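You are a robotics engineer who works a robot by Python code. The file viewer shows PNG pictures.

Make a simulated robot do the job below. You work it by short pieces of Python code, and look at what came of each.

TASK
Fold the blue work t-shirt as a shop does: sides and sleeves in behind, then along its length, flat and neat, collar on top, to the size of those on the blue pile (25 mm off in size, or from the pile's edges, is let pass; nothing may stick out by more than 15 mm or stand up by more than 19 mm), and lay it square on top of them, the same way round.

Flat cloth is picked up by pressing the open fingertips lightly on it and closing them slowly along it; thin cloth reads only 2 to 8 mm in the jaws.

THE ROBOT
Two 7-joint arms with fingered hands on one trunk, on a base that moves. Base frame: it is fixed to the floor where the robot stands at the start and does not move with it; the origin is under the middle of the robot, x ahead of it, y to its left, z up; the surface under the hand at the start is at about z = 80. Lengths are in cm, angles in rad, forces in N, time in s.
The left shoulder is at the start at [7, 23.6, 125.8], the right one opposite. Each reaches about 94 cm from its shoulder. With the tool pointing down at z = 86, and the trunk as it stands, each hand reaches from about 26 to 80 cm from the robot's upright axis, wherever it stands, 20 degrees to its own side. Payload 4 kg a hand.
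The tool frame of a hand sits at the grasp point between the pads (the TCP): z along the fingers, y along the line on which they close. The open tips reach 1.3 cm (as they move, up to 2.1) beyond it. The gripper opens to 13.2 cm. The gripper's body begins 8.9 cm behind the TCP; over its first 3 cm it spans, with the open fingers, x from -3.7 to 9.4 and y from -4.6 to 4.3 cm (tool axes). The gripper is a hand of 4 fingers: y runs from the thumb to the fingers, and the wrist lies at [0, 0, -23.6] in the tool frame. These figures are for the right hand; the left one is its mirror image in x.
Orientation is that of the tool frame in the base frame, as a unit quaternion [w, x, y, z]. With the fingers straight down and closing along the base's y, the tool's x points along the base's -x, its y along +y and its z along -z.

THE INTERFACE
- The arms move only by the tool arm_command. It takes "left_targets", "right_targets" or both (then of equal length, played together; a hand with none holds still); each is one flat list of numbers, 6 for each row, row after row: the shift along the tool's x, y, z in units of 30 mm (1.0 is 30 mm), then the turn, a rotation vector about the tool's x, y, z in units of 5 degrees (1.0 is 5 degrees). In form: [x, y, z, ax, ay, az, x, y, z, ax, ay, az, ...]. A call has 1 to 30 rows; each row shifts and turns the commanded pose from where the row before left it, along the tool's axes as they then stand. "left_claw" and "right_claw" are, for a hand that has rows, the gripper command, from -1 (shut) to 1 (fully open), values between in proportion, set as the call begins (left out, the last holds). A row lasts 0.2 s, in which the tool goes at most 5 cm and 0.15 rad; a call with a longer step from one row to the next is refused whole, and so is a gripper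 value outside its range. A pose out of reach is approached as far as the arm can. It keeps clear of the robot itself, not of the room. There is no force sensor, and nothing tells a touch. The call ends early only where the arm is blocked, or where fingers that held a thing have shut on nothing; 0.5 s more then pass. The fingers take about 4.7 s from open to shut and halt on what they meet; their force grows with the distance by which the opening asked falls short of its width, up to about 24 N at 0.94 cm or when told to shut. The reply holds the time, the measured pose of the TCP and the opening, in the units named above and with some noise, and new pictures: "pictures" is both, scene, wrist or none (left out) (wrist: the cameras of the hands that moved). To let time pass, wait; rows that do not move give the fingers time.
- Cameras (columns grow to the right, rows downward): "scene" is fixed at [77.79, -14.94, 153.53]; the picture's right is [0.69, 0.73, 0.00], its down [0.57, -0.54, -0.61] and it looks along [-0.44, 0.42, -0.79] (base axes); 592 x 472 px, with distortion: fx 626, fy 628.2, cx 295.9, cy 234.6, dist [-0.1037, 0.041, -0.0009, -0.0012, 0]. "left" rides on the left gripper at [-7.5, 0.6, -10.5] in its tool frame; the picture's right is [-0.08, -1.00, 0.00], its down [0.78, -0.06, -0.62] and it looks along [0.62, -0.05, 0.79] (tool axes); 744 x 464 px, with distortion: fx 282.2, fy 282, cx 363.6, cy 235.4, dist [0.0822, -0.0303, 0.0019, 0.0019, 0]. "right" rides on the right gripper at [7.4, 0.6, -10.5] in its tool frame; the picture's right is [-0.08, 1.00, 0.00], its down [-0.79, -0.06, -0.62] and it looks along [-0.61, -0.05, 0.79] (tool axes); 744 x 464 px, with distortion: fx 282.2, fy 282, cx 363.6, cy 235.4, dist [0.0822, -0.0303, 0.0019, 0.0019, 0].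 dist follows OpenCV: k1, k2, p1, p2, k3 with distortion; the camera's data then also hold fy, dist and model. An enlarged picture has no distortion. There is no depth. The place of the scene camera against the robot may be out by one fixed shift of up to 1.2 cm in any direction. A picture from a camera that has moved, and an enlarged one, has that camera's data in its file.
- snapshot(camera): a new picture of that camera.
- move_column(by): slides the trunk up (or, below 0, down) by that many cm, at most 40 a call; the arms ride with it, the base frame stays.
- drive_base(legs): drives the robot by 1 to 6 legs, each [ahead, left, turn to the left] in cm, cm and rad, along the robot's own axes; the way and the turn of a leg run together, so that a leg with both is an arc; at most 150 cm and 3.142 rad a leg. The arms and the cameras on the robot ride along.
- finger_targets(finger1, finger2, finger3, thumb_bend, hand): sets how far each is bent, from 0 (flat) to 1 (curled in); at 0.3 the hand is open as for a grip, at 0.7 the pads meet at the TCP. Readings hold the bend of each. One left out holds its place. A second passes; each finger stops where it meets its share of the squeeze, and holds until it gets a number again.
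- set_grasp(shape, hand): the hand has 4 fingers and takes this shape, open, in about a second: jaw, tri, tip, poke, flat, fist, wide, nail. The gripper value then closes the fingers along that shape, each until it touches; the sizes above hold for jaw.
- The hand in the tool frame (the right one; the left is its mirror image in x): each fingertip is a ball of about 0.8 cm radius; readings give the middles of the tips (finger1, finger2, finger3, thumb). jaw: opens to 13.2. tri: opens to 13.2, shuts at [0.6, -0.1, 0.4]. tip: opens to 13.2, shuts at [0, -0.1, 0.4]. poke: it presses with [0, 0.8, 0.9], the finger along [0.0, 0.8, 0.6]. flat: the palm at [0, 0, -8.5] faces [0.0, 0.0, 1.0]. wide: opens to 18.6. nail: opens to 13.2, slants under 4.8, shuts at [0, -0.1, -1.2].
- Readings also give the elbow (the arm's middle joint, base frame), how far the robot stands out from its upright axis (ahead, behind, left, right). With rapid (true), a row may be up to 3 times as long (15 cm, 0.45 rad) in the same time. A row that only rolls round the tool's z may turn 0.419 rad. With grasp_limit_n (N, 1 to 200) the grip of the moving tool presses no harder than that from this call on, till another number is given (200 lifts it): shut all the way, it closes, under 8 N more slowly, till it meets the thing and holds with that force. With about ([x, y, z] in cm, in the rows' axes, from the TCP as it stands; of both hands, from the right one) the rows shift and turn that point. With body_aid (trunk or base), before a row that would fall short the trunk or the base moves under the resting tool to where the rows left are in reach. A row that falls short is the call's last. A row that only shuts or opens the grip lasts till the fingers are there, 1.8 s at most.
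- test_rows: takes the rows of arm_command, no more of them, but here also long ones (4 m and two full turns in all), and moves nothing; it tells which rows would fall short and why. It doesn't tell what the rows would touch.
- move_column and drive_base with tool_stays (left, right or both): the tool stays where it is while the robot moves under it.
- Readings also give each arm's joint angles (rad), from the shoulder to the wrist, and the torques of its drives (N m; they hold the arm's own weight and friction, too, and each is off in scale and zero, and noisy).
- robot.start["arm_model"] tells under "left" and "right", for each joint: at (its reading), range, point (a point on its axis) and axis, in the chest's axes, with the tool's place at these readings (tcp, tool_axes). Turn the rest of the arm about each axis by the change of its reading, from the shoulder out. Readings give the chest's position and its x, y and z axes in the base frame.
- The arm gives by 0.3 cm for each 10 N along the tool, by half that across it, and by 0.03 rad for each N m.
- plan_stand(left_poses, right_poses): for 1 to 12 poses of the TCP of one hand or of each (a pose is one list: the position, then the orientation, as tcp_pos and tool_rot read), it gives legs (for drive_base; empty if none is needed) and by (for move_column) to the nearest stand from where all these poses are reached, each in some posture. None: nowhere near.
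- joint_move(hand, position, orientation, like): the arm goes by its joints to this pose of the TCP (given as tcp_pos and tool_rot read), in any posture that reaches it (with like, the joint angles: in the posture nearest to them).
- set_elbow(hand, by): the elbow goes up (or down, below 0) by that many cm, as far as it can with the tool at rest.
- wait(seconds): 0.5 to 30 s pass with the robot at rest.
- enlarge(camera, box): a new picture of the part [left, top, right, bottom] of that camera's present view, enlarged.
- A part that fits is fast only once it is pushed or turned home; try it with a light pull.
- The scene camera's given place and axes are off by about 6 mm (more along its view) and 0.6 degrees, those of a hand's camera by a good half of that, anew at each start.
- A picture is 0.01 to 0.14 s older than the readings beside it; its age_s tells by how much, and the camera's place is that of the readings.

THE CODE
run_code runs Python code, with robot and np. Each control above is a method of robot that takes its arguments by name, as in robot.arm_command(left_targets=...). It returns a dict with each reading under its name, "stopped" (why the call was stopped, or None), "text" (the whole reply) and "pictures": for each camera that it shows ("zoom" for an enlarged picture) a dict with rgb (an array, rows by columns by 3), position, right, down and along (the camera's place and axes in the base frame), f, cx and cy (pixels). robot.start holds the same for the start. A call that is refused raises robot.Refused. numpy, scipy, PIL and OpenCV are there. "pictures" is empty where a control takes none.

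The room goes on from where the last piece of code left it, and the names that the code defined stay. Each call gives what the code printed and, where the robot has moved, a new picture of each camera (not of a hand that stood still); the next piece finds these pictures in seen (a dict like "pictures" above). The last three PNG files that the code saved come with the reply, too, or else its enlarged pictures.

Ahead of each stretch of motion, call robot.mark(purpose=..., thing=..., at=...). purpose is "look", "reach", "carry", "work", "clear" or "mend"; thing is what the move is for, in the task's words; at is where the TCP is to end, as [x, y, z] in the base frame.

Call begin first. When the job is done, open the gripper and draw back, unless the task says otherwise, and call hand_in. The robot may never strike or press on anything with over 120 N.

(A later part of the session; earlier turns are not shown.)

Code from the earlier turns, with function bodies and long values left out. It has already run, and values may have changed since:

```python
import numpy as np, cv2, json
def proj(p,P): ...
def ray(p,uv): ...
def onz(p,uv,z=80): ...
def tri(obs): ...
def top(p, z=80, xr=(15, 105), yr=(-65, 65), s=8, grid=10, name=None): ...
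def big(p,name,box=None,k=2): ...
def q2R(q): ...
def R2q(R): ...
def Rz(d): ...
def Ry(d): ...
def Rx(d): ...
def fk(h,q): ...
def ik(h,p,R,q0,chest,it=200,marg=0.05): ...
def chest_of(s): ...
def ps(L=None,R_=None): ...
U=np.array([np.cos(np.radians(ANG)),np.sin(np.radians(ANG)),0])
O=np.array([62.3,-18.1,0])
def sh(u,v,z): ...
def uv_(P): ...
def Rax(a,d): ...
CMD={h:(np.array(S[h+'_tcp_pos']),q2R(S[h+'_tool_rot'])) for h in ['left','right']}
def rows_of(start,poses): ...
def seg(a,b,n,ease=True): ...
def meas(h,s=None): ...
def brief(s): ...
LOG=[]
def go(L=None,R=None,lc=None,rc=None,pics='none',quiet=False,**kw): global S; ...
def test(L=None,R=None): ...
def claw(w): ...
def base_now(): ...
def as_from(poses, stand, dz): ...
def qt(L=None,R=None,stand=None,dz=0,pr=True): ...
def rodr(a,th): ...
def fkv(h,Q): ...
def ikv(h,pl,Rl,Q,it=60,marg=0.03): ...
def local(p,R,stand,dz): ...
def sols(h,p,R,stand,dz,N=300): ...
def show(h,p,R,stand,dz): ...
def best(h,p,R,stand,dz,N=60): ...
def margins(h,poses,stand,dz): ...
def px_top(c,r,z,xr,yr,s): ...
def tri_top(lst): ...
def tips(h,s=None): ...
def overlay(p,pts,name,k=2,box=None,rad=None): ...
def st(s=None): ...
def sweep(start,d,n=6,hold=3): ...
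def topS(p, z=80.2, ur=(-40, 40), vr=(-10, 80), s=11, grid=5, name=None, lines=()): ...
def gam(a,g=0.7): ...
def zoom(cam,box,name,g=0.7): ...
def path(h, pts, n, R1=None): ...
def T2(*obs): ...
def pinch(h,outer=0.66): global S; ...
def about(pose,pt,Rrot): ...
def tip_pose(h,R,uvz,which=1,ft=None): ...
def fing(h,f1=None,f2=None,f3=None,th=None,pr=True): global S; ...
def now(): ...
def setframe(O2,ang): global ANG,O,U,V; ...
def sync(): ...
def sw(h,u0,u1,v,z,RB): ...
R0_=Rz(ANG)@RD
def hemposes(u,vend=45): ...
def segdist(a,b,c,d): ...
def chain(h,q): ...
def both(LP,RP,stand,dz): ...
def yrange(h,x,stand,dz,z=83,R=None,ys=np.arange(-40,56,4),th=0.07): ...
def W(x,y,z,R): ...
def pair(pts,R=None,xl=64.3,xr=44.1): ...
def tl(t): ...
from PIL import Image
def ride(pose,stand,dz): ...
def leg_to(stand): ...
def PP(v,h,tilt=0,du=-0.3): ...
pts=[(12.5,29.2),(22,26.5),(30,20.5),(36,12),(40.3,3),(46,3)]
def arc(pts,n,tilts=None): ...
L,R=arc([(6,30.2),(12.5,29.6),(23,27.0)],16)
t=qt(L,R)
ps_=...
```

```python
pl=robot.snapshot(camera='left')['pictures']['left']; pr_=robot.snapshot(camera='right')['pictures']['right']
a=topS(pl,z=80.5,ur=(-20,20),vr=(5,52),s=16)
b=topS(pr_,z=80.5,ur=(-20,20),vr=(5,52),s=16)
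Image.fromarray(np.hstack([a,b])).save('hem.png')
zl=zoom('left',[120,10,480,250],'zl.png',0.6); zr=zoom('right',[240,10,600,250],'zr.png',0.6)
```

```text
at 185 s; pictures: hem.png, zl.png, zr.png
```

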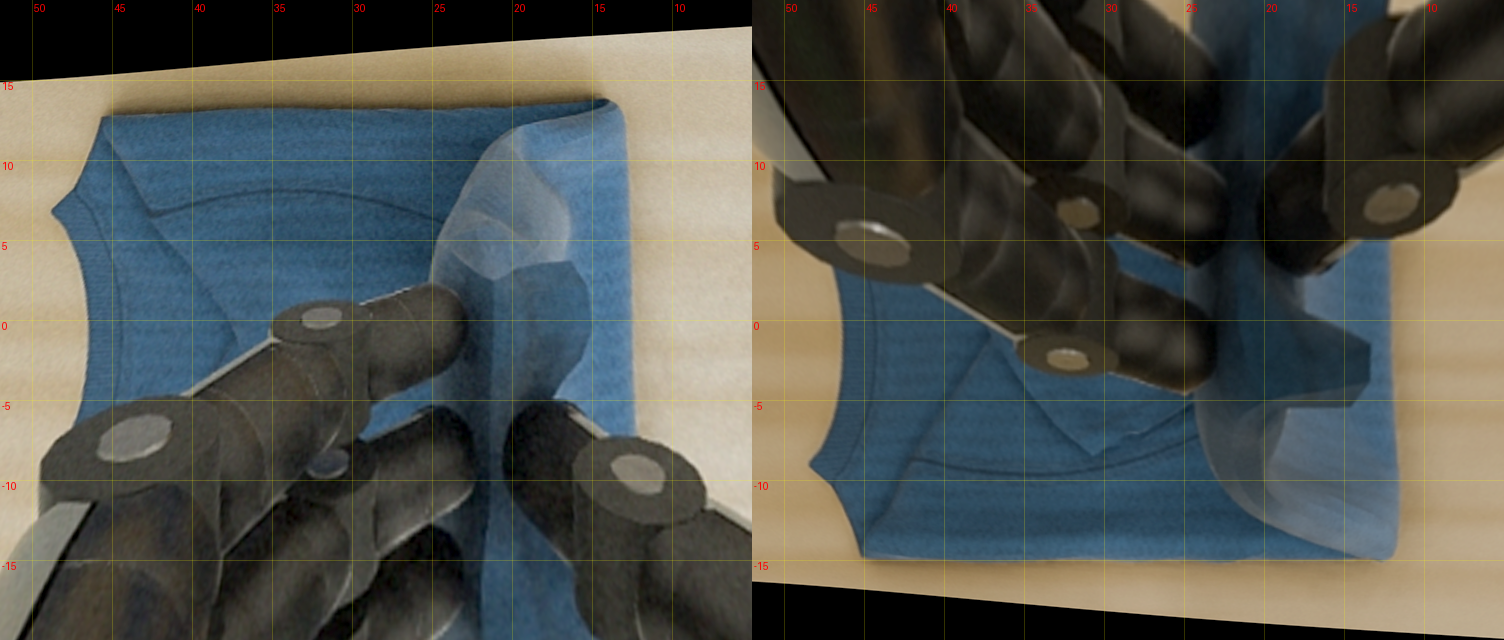

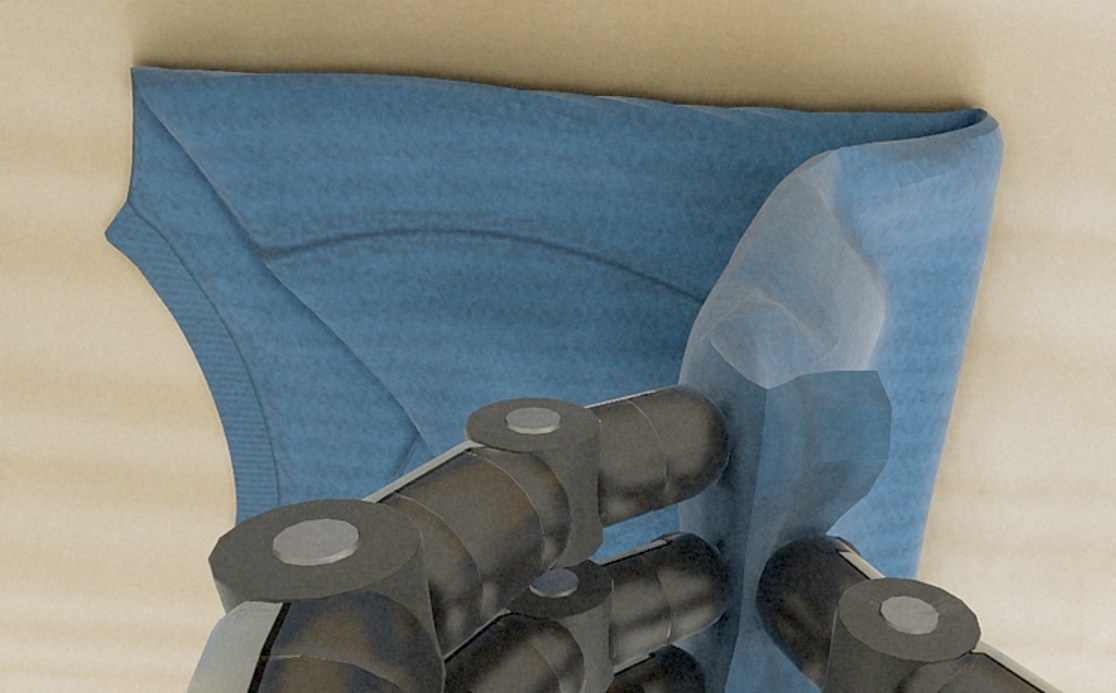

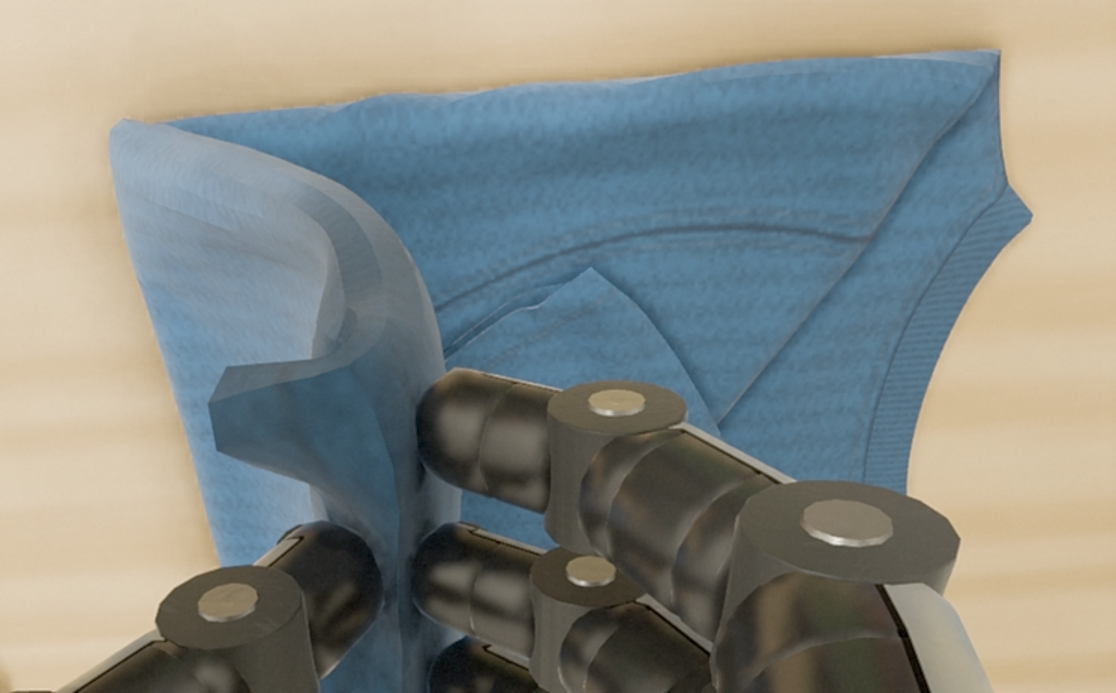

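```python
def ray(p,uv):
    X=np.asarray(onz(p,uv,60)).ravel(); c=np.array(p['position']); return c,(X-c)/np.linalg.norm(X-c)
def onu(p,uv,u):
    c,d=ray(p,uv); t=(u-(c-O)@U)/(d@U); X=c+t*d; return np.round([uv_(X)[1],X[2]],1)
zs=zoom('scene',[90,170,390,472],'zs.png',0.7)
k=lambda q:(np.array(q)+.5)/1.5-.5
for u in (-14.8,-14.2):
    print(u,[onu(zr,k(q),u).tolist() for q in [(125,120),(200,135),(280,160),(350,195),(400,250),(435,310)]])
for u in (13.3,12.8):
    print(u,[onu(zl,k(q),u).tolist() for q in [(990,120),(920,138),(830,150),(780,185),(730,260),(690,335)]])
for u in (-14.8,-14.2):
    print(u,[onu(ps_,q,u).tolist() for q in [(125,386),(138,360),(150,325),(157,290),(160,255),(160,235)]])
```

```text
Traceback (most recent call last):
  File "code93", line 3, in ray
    X=np.asarray(onz(p,uv,60)).ravel(); c=np.array(p['position']); return c,(X-c)/np.linalg.norm(X-c)
                 ~~~^^^^^^^^^
  File "code2", line 24, in onz
    d=ray(p,uv); t=(z-p['position'][2])/d[:,2]
  File "code93", line 3, in ray
    X=np.asarray(onz(p,uv,60)).ravel(); c=np.array(p['position']); return c,(X-c)/np.linalg.norm(X-c)
                 ~~~^^^^^^^^^
  File "code2", line 24, in onz
    d=ray(p,uv); t=(z-p['position'][2])/d[:,2]
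RecursionError: maximum recursion depth exceeded
at 185 s; pictures: zs.png
```

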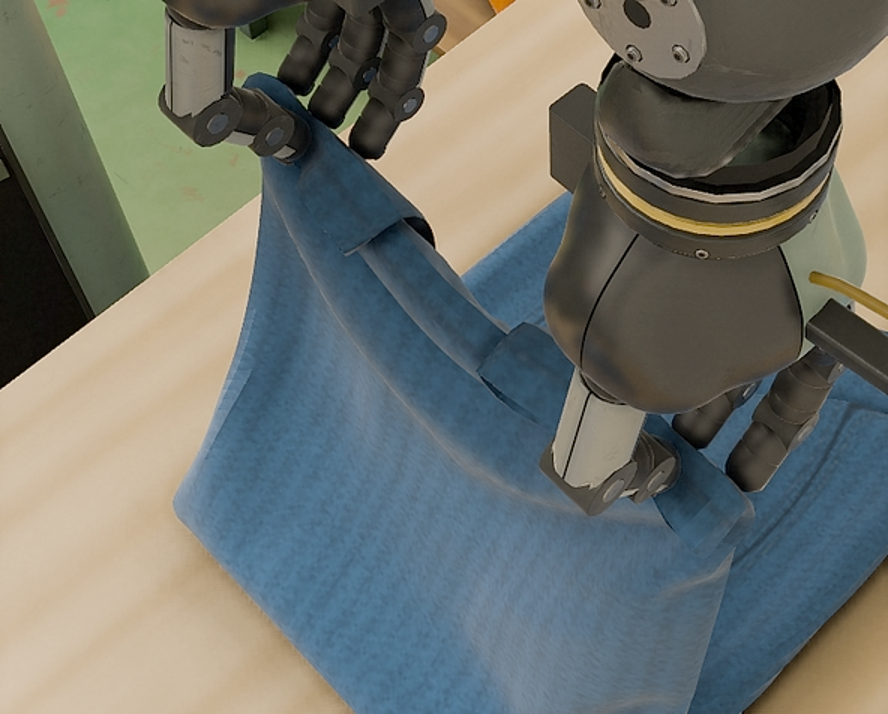

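```python
def ray(p,uv):
    uv=np.asarray(uv,float).reshape(-1,2)
    K=np.array([[p['f'],0,p['cx']],[0,p.get('fy',p['f']),p['cy']],[0,0,1]])
    D=np.array(p['dist'],float) if p.get('dist') is not None else np.zeros(5)
    xy=cv2.undistortPointsIter(uv.reshape(-1,1,2),K,D,None,None,(cv2.TERM_CRITERIA_COUNT|cv2.TERM_CRITERIA_EPS,100,1e-9)).reshape(-1,2)
    d=xy[:,:1]*p['right']+xy[:,1:]*p['down']+p['along']
    return d/np.linalg.norm(d,axis=1,keepdims=True)
def onu(p,uv,u):
    c=np.array(p['position']); d=ray(p,uv)[0]; t=(u-(c-O)@U)/(d@U); X=c+t*d; return np.round([uv_(X)[1],X[2]],1)
k15=lambda q:(np.array(q)+.5)/1.5-.5
for u in (-14.8,-14.2):
    print('r',u,[onu(zr,k15(q),u).tolist() for q in [(125,120),(200,135),(280,160),(350,195),(400,250),(435,310)]])
for u in (13.3,12.8):
    print('l',u,[onu(zl,k15(q),u).tolist() for q in [(990,120),(920,138),(830,150),(780,185),(730,260),(690,335)]])
for u in (-14.8,-14.2):
    print('s',u,[onu(zs,k15(q),u).tolist() for q in [(173,505),(205,430),(235,350),(255,270),(262,200),(260,160)]])
```

```text
r -14.8 [[11.8, 77.4], [16.4, 85.1], [20.0, 92.5], [22.2, 98.4], [23.2, 103.6], [23.7, 107.0]]
r -14.2 [[9.6, 69.8], [15.1, 79.0], [19.3, 87.7], [21.9, 94.7], [23.2, 100.9], [23.7, 104.9]]
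l 13.3 [[13.1, 78.3], [17.3, 85.9], [20.6, 90.3], [22.3, 96.4], [23.4, 103.3], [23.9, 107.2]]
l 12.8 [[11.6, 72.7], [16.4, 81.3], [20.2, 86.4], [22.1, 93.3], [23.4, 101.3], [23.9, 105.6]]
s -14.8 [[12.1, 81.0], [15.3, 85.3], [18.2, 89.9], [20.5, 94.7], [21.9, 99.1], [22.3, 101.8]]
s -14.2 [[12.0, 82.2], [15.1, 86.4], [18.0, 90.9], [20.3, 95.6], [21.6, 100.0], [22.1, 102.6]]
at 185 s; pictures: none, as the robot has not moved
```

```python
lg=leg_to((10,-4,20)); print(lg)
keep=dict(CMD)
S=robot.drive_base(legs=[lg],tool_stays='both'); LOG.append(S); brief(S); print(S['text'][:300])
sync()
rest=[(29.0,20.6),(32.7,15.6),(36.2,10.6),(39.0,6.0)]
L,R=arc(rest,14); qt(L,R)
L2,R2=arc(rest+[(41,3),(44,3),(47,4)],22); qt(L2,R2)
```

```text
[-1.724324644799601, 4.124114955768991, 0.4860658503988659]
t 189.1 stopped None base [9.63, -4.01, 0.349] chest z 138.71
  left [ 63.44   3.14 107.7 ] err [ 0.05 -0.05  0.05] rot err [ 0.2  0.2 -0.1] w 1.75 bend [0.68, 0.69, 0.68, 0.68]
     q [1.901, -0.243, -2.07, 1.241, -1.117, 0.483, -1.955] tq [28.31, 4.95, 4.82, -4.46, -0.19, -0.08, 0.08] elb [41.91, 21.2, 148.0]
  right [ 43.39   2.65 107.85] err [ 0.09 -0.02 -0.05] rot err [0.2 0.  0.3] w 1.75 bend [0.68, 0.7, 0.68, 0.69]
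     q [1.895, 0.312, -1.866, 2.328, -1.222, 0.091, 2.307] tq [16.09, -1.5, 7.69, 0.55, 0.1, -0.03, 0.04] elb [57.68, -19.83, 148.7]
time_s: 189.1
left_tcp_pos: [63.44, 3.14, 107.7]
left_tool_rot: [-0.002, -0.012, 1.0, 0.002]
left_width: 1.75
left_shape: fingers
left_bend: [0.68, 0.69, 0.68, 0.68]
left_fingertips: [[-2.36, 1.08, 0.49], [0.0, 0.97, 0.38], [2.3, 1.2, 0.62], [0.04, -1.14, 0.34]]
left_joint angles: [1.901, -0.243, -2
(np.float64(9.63), np.float64(-4.01), np.float64(19.99622705006573)) 0 every row is in reach
(np.float64(9.63), np.float64(-4.01), np.float64(19.99622705006573)) 0 every row is in reach
at 189 s; pictures: scene
```

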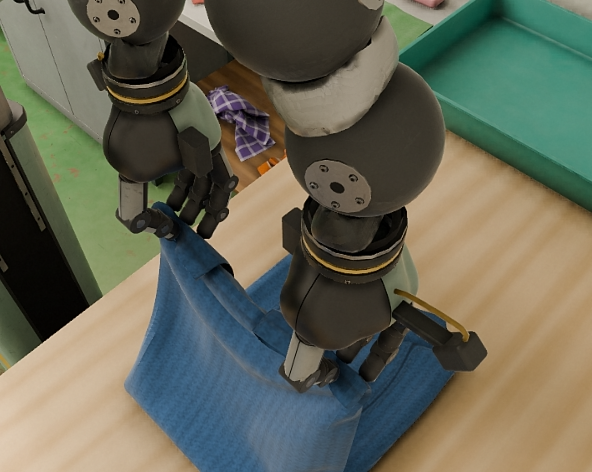

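```python
robot.mark(purpose='work',thing='blue work t-shirt: lay the hem on the shoulders',at=[float(x) for x in sh(9.3,41,83)])
rest=[(29.0,20.9),(32.7,15.9),(36.3,10.9),(39.2,6.0)]
L,R=arc(rest,18)
t=qt(L,R)
if 'every row' in t:
    go(L,R)
    ps_=robot.snapshot(camera='scene')['pictures']['scene']
    pl=robot.snapshot(camera='left')['pictures']['left']; pr_=robot.snapshot(camera='right')['pictures']['right']
    topS(ps_,z=80.5,ur=(-25,25),vr=(0,60),s=16,name='cur_top.png')
    a=topS(pl,z=80.5,ur=(-20,20),vr=(5,52),s=16)
    b=topS(pr_,z=80.5,ur=(-20,20),vr=(5,52),s=16)
    Image.fromarray(np.hstack([a,b])).save('hem.png')
```

```text
(np.float64(9.63), np.float64(-4.01), np.float64(19.99622705006573)) 0 every row is in reach
t 193.6 stopped None base [9.63, -4.01, 0.349] chest z 138.67
  left [62.93 19.49 86.66] err [-0.04  0.1   0.01] rot err [ 0.1  0.  -0.2] w 1.75 bend [0.68, 0.69, 0.67, 0.68]
     q [1.484, 0.014, -2.218, 1.096, -0.942, 0.194, -2.293] tq [31.83, -0.79, 4.59, -1.79, -0.1, -0.08, 0.06] elb [41.41, 30.61, 133.81]
  right [42.91 18.94 86.81] err [ 0.03  0.08 -0.09] rot err [-0.1 -0.   0.2] w 1.75 bend [0.68, 0.7, 0.68, 0.69]
     q [1.422, -0.185, -2.089, 1.478, -1.07, -0.106, 1.997] tq [17.4, -3.52, 7.96, 1.98, 0.18, -0.19, 0.09] elb [52.39, -3.7, 132.2]
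at 194 s; pictures: scene, right, left, cur_top.png, hem.png
```

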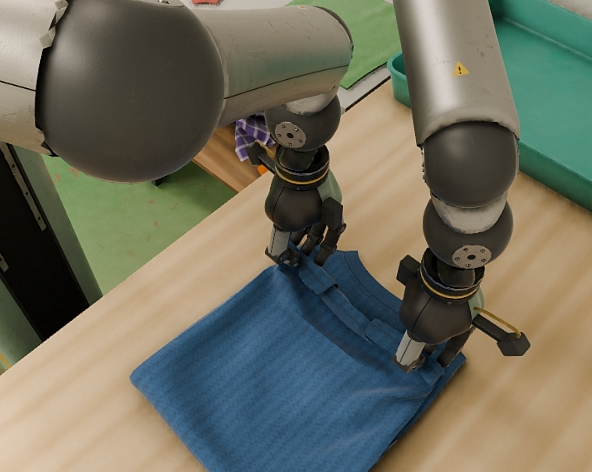

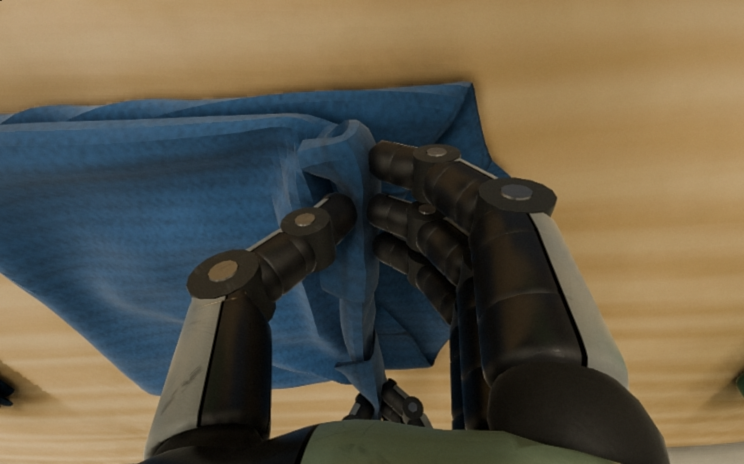

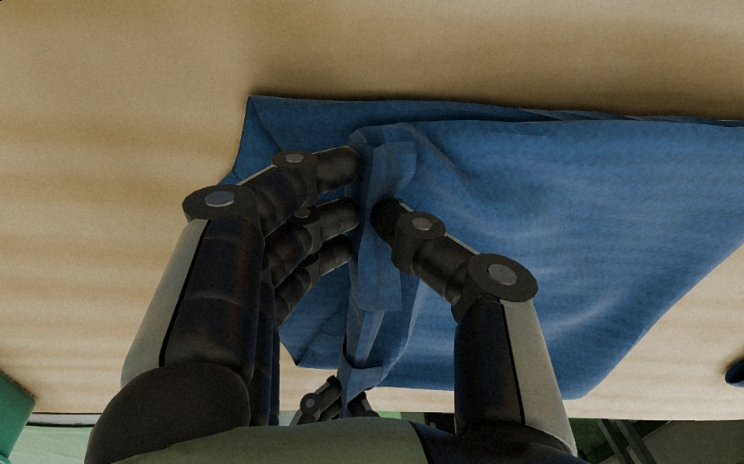

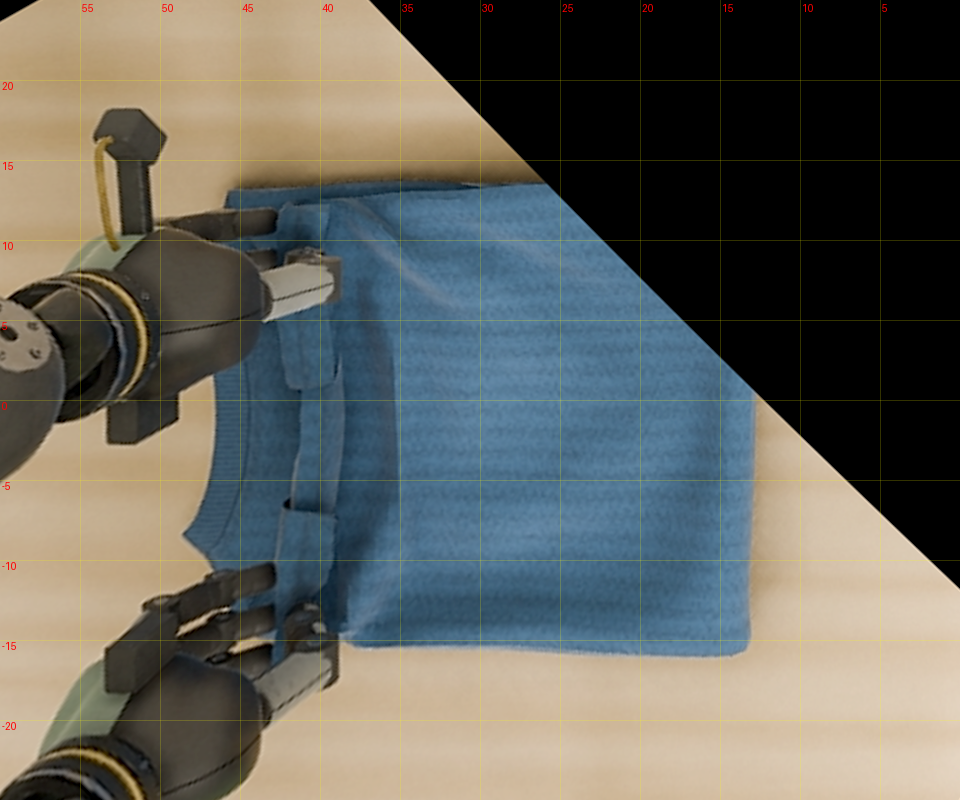

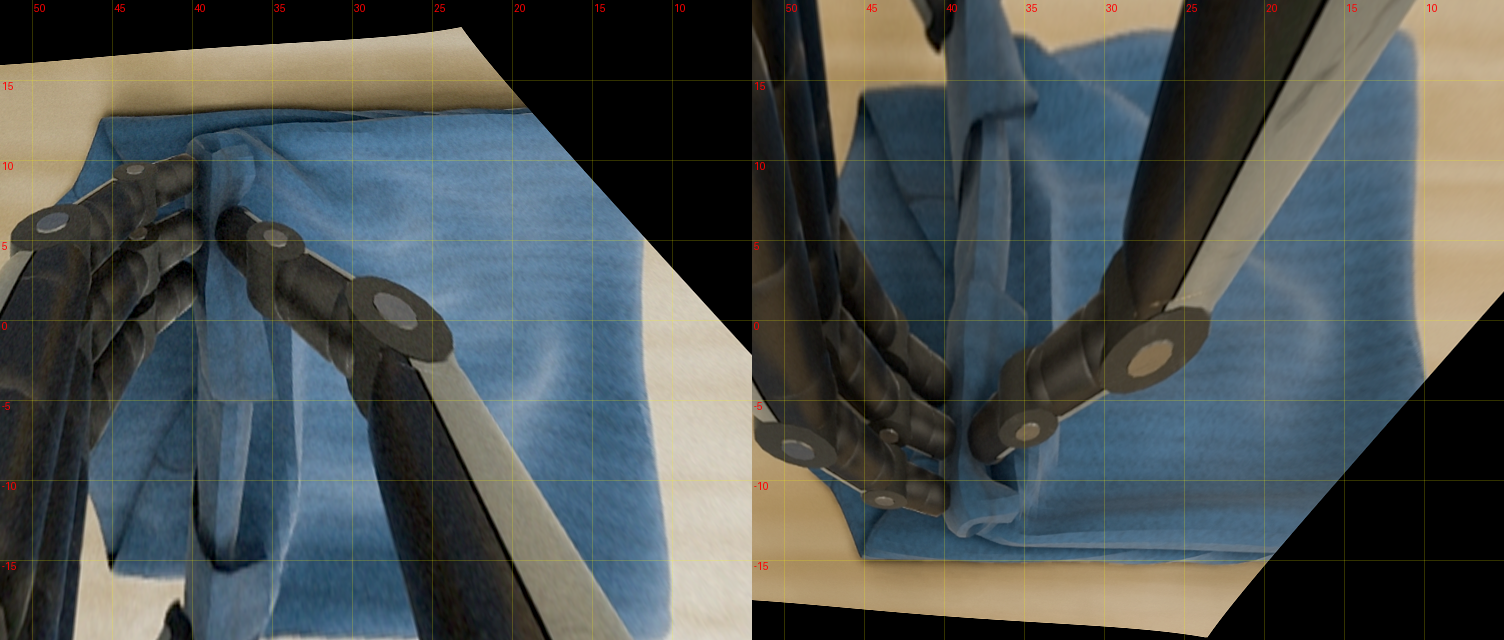

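```python
zs=zoom('scene',[250,220,470,420],'zs.png',0.6)
zl=zoom('left',[270,100,500,430],'zl.png',0.55); zr=zoom('right',[240,90,470,430],'zr.png',0.55)
```

```text
at 194 s; pictures: zs.png, zl.png, zr.png
```

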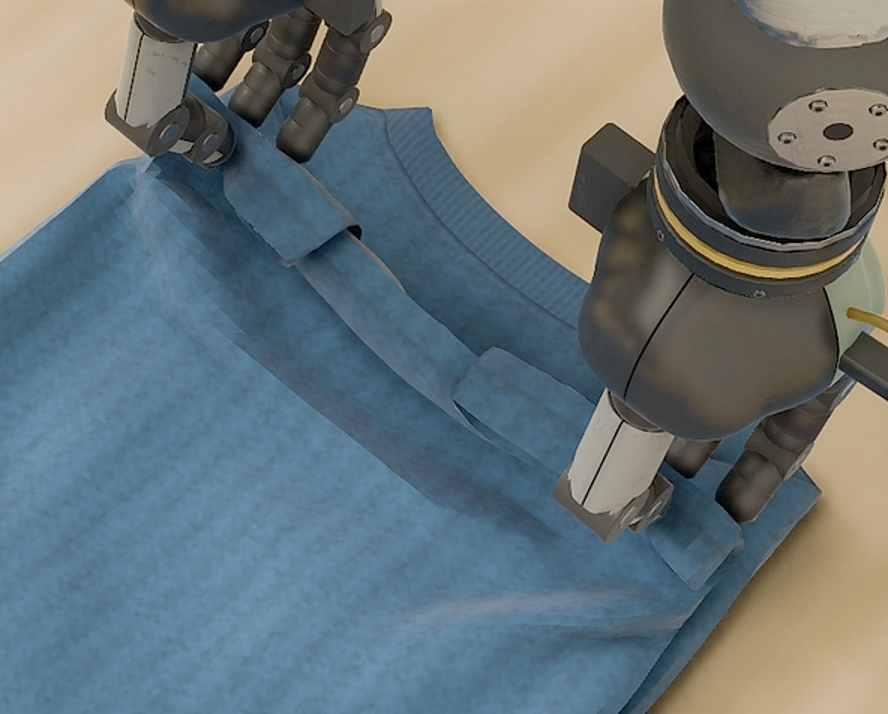

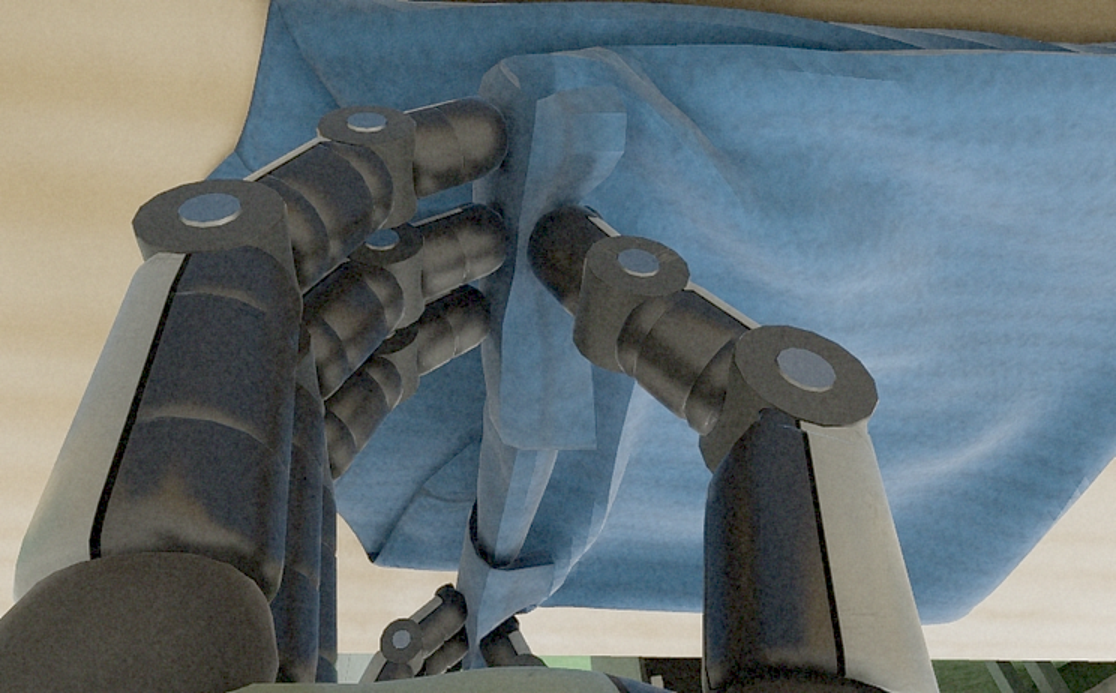

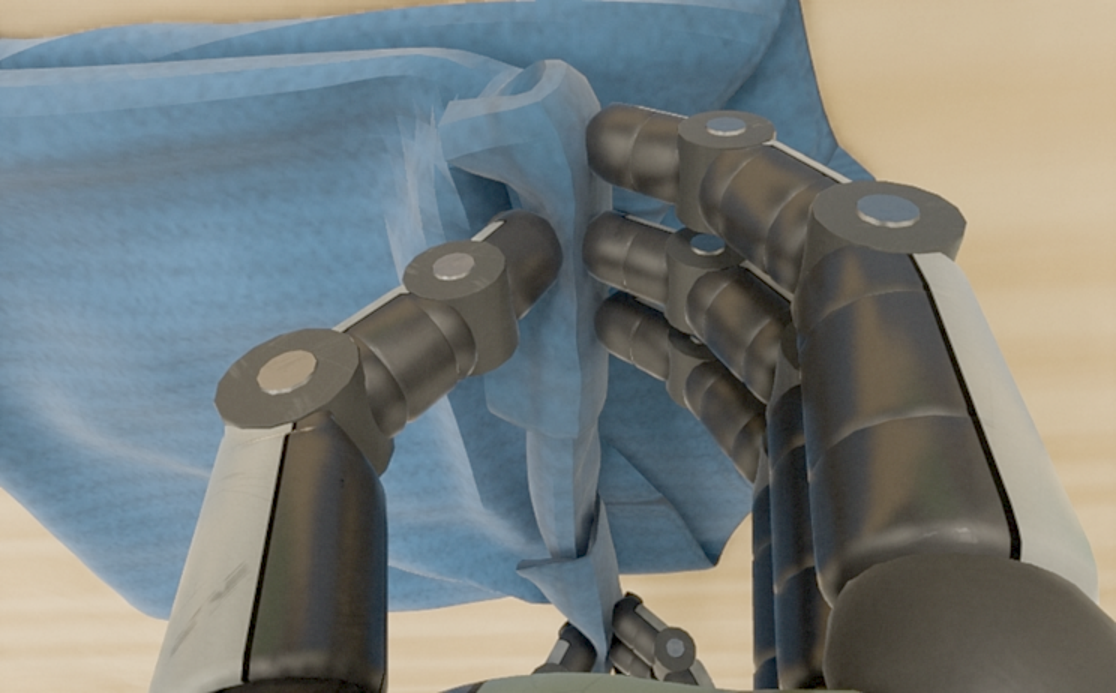

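```python
L=path('left',[(9.6,40.2,84.9),(9.75,40.9,83.2)],7); R=path('right',[(-11.05,40.0,85.15),(-11.15,40.6,83.45)],7)
t=qt(L,R)
if 'every row' in t:
    go(L,R)
    ps_=robot.snapshot(camera='scene')['pictures']['scene']
    topS(ps_,z=80.8,ur=(-25,25),vr=(0,60),s=16,name='cur_top.png')
    zs=zoom('scene',[250,220,470,420],'zs.png',0.6)
```

```text
(np.float64(9.63), np.float64(-4.01), np.float64(19.99622705006573)) 0 every row is in reach
t 196.4 stopped None base [9.63, -4.01, 0.349] chest z 138.67
  left [63.39 21.18 83.23] err [0.01 0.08 0.03] rot err [ 0.1  0.  -0.2] w 1.75 bend [0.68, 0.69, 0.67, 0.68]
     q [1.382, 0.003, -2.199, 0.944, -0.941, 0.183, -2.407] tq [30.96, -2.89, 3.75, -2.36, -0.1, 0.0, 0.04] elb [40.8, 30.0, 130.41]
  right [42.52 20.33 83.45] err [0.03 0.08 0.  ] rot err [-0.1 -0.1  0.2] w 1.75 bend [0.68, 0.7, 0.68, 0.69]
     q [1.278, -0.208, -2.033, 1.316, -1.115, -0.185, 1.869] tq [17.19, -4.82, 7.71, 2.57, 0.18, 0.0, 0.05] elb [50.7, -3.4, 127.71]
at 196 s; pictures: scene, right, left, cur_top.png, zs.png
```

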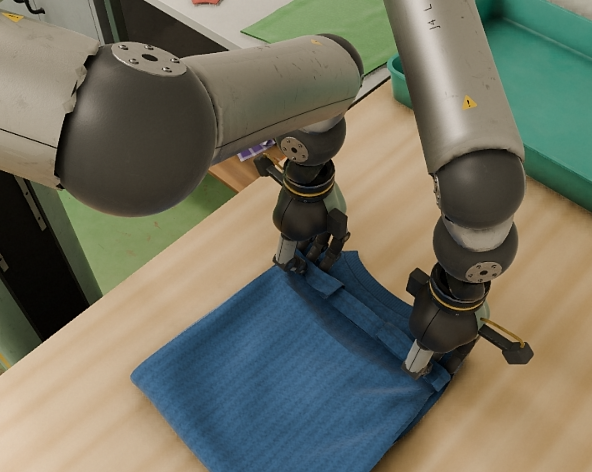

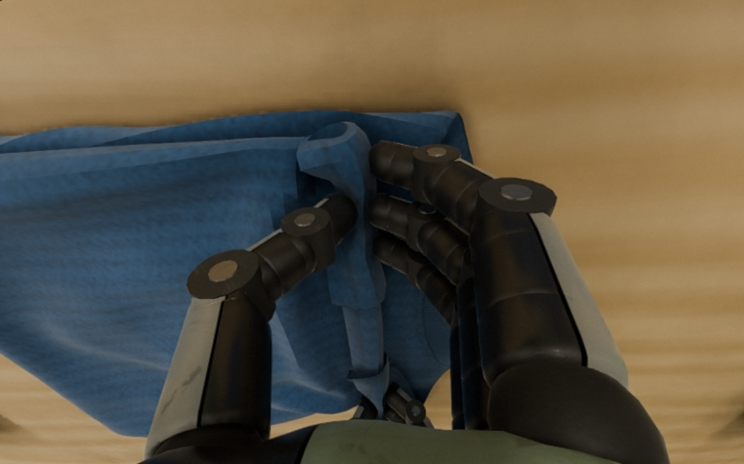

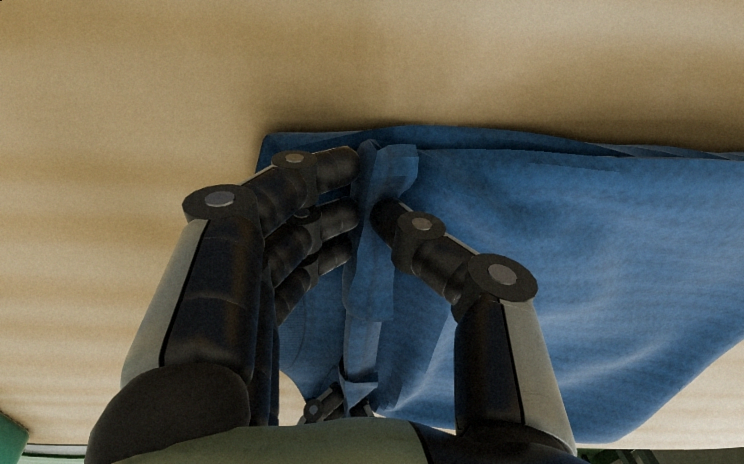

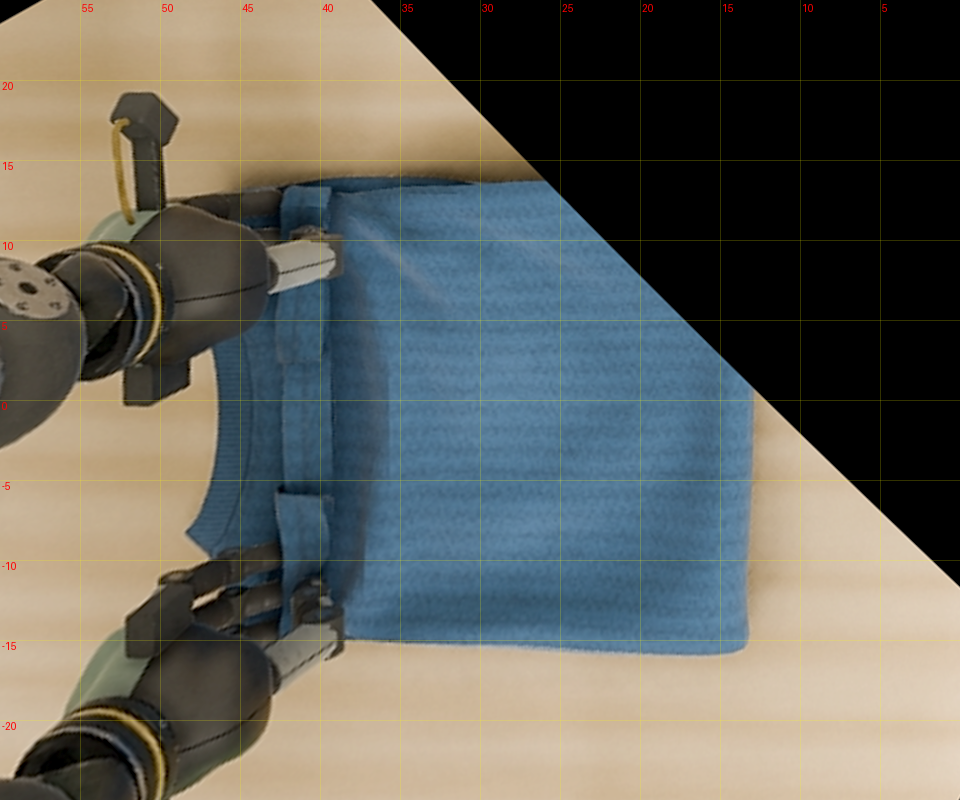

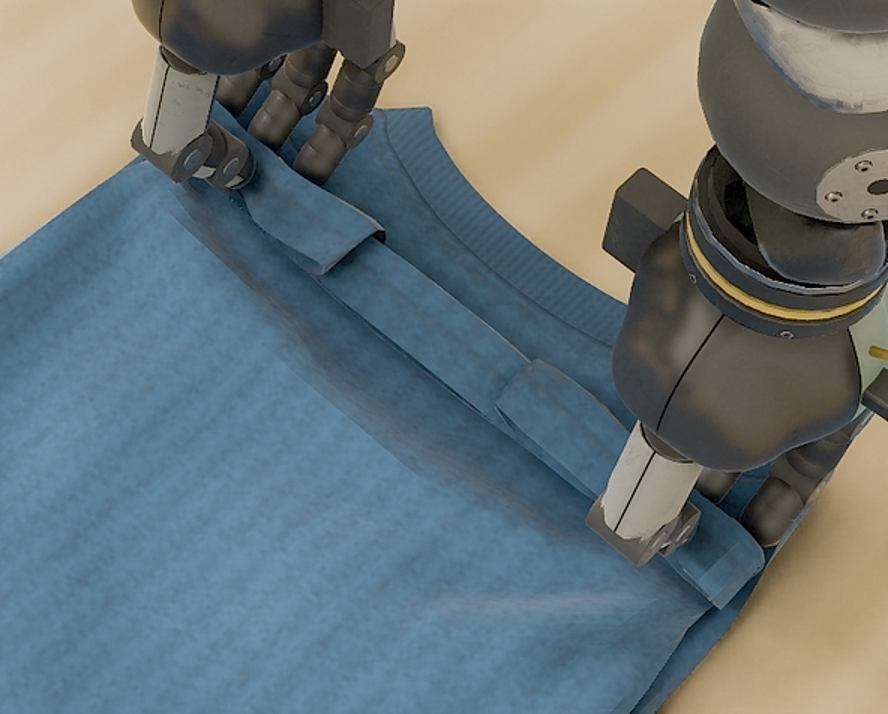

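```python
zl=zoom('left',[270,100,620,440],'zl.png',0.5); zr=zoom('right',[120,90,470,440],'zr.png',0.5)
```

```text
at 196 s; pictures: zl.png, zr.png
```

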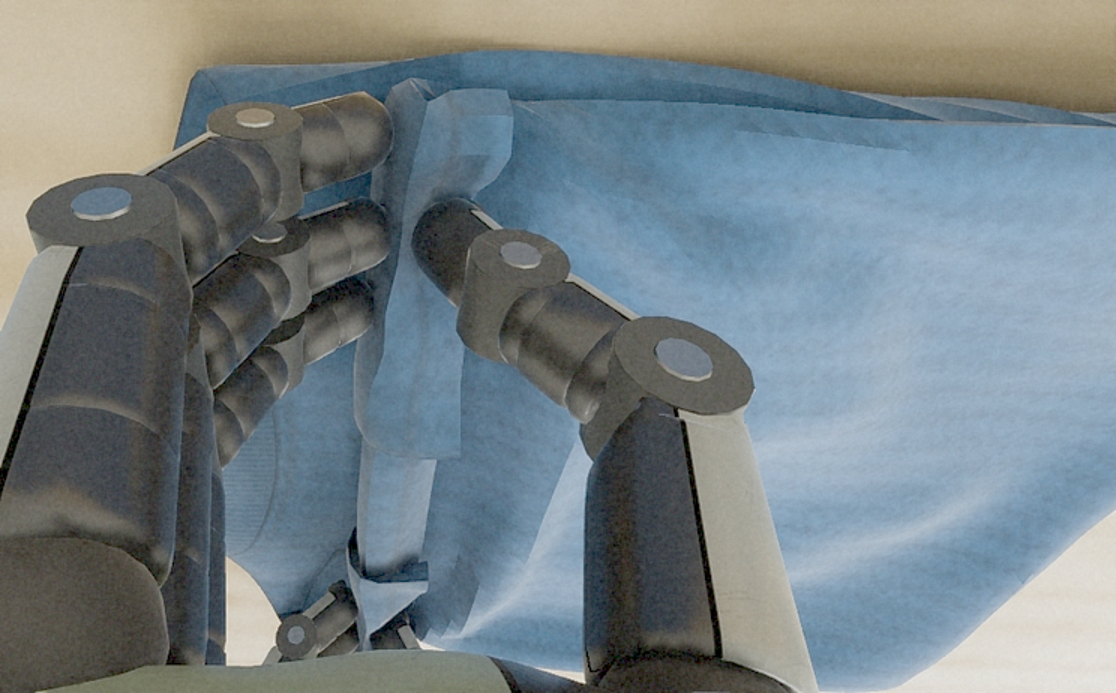

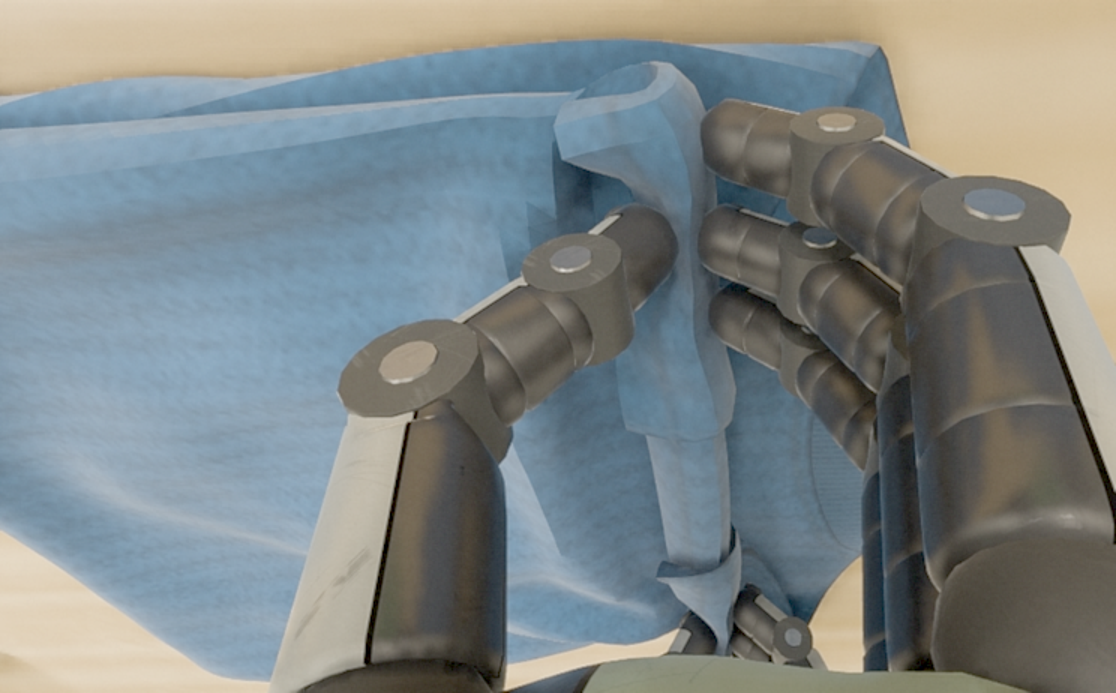

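```python
robot.mark(purpose='work',thing='blue work t-shirt: let go and smooth the hem flat',at=[float(x) for x in sh(9.7,48.3,84)])
RT=Rax(U,12)@R0_; fth=np.array([0,-2.94,0.33])
def TH(u,v,z,R=None): 
    R=RT if R is None else R
    return (sh(u,v,z)-R@fth,R)
La=TH(9.7,38.7,82.95); Ra=TH(-11.1,38.4,83.2)
Lb=TH(9.7,45.6,82.95); Rb=TH(-11.1,45.2,83.2)
L=seg(CMD['left'],La,6)+seg(La,Lb,10); R=seg(CMD['right'],Ra,6)+seg(Ra,Rb,10)
t=qt(L,R)
if 'every row' in t:
    go(L,R,lc=claw(4),rc=claw(4))
    ps_=robot.snapshot(camera='scene')['pictures']['scene']
    topS(ps_,z=80.8,ur=(-25,25),vr=(0,60),s=16,name='cur_top.png')
    zs=zoom('scene',[250,220,470,420],'zs.png',0.6)
```

```text
(np.float64(9.63), np.float64(-4.01), np.float64(19.99622705006573)) 0 every row is in reach
t 200.0 stopped None base [9.63, -4.01, 0.349] chest z 138.67
  left [63.16 28.68 83.81] err [ 0.03  0.08 -0.07] rot err [-0.1 -0.2  0.2] w 4.01 bend [0.58, 0.58, 0.58, 0.58]
     q [1.393, 0.009, -2.241, 0.908, -1.049, 0.077, -2.44] tq [32.12, -2.43, 3.52, -2.4, -0.55, -0.16, 0.01] elb [40.82, 30.19, 130.58]
  right [42.46 27.82 84.02] err [ 0.11  0.16 -0.11] rot err [-0.1  0.1 -0.2] w 3.98 bend [0.58, 0.58, 0.58, 0.58]
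     q [1.253, -0.22, -2.004, 1.255, -0.927, -0.237, 1.785] tq [17.49, -5.85, 8.68, 2.74, 0.67, -0.07, 0.05] elb [50.21, -3.11, 127.1]
at 201 s; pictures: scene, right, left, cur_top.png, zs.png
```

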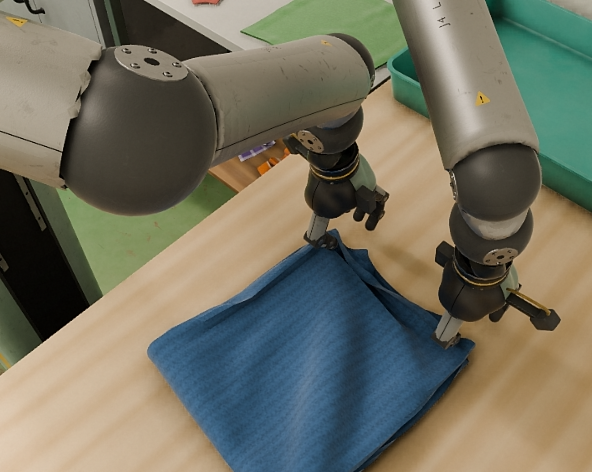

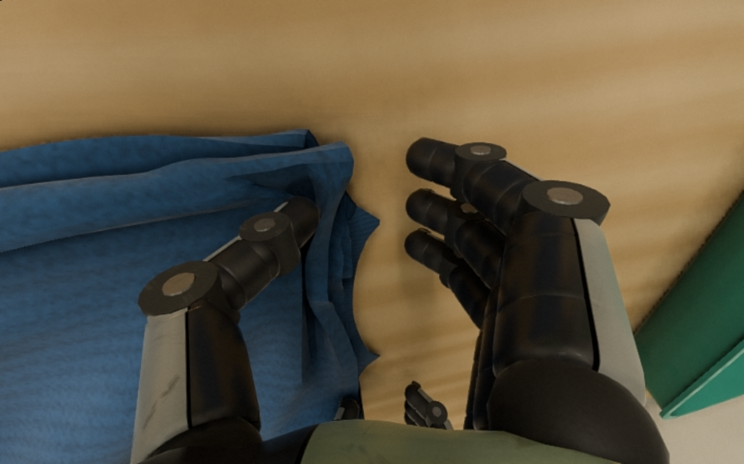

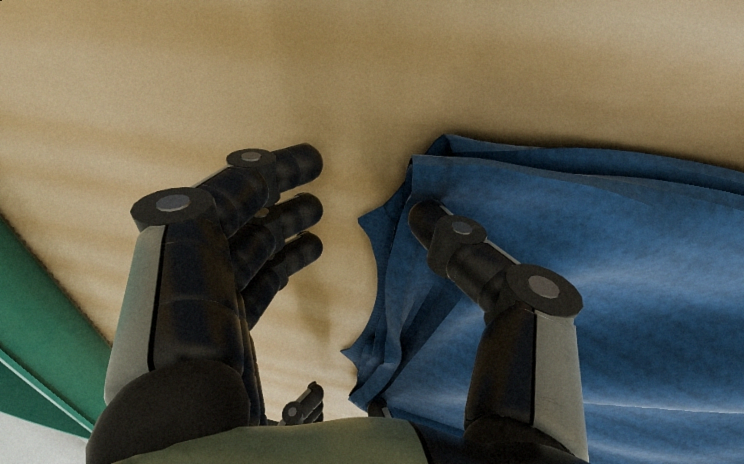

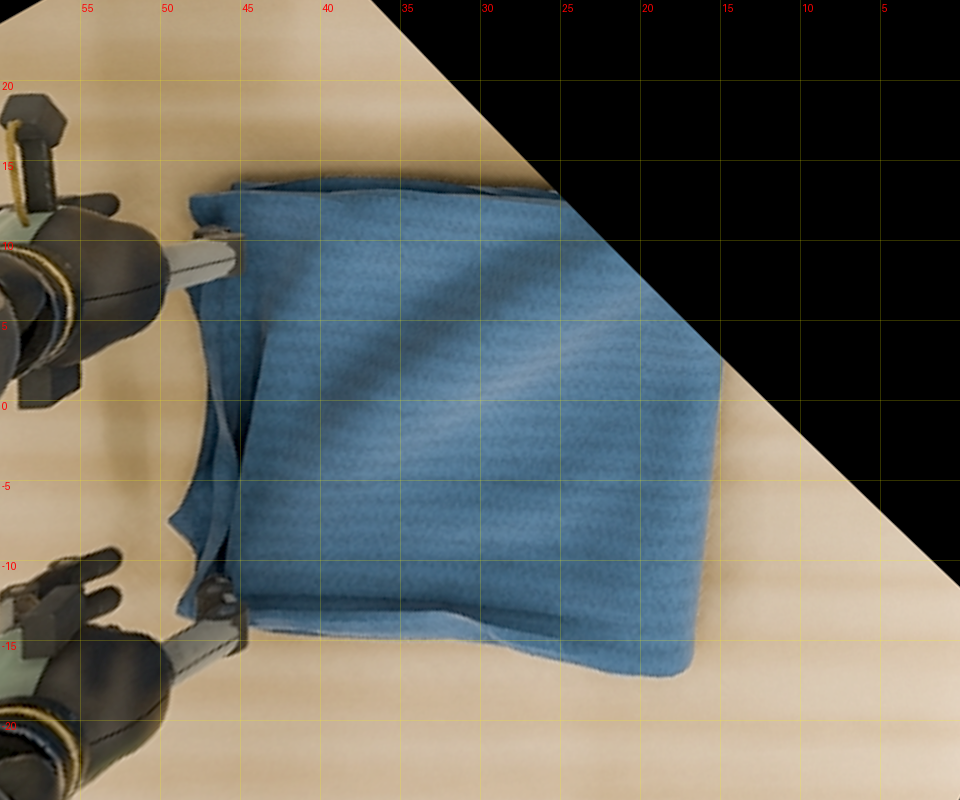

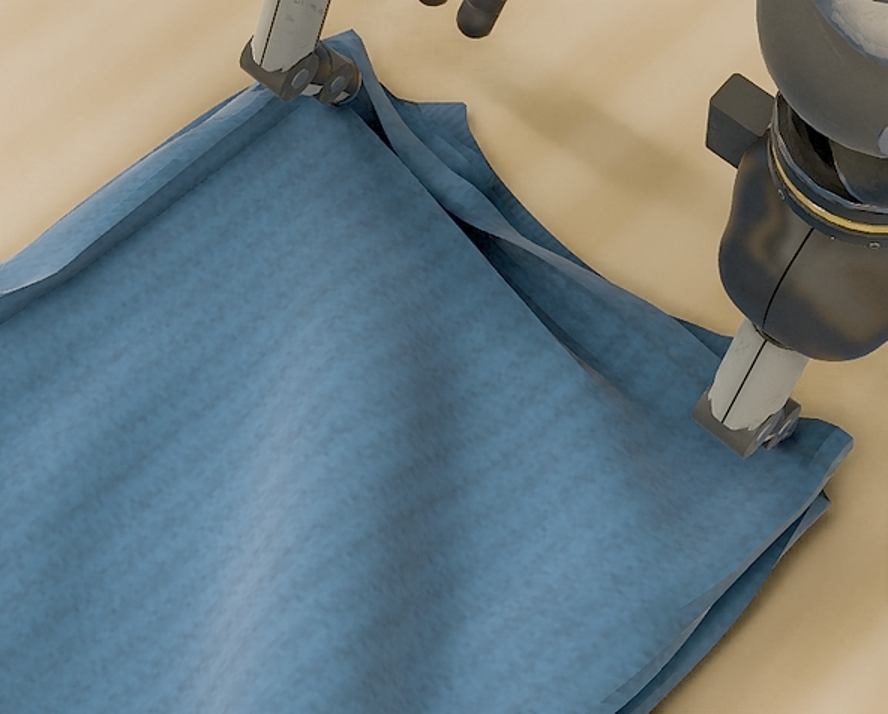

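```python
pl=robot.snapshot(camera='left')['pictures']['left']; pr_=robot.snapshot(camera='right')['pictures']['right']
zl=zoom('left',[300,110,744,440],'zl.png',0.5); zr=zoom('right',[0,100,440,440],'zr.png',0.5)
zs=zoom('scene',[135,215,490,472],'zs.png',0.6)
print(tips('left'),tips('right')); print(uv_(tips('left')),uv_(tips('right')))
```

```text
[[65.42 31.61 83.93]
 [63.09 31.51 83.89]
 [60.75 31.42 83.86]
 [63.21 25.8  82.81]] [[40.09 30.64 84.11]
 [42.38 30.73 84.02]
 [44.72 30.78 84.1 ]
 [42.47 24.94 83.04]]
[[12.07 51.35]
 [ 9.73 51.32]
 [ 7.39 51.28]
 [ 9.71 45.61]] [[-13.28  51.05]
 [-10.99  51.08]
 [ -8.64  51.06]
 [-11.04  45.28]]
at 201 s; pictures: zl.png, zr.png, zs.png
```

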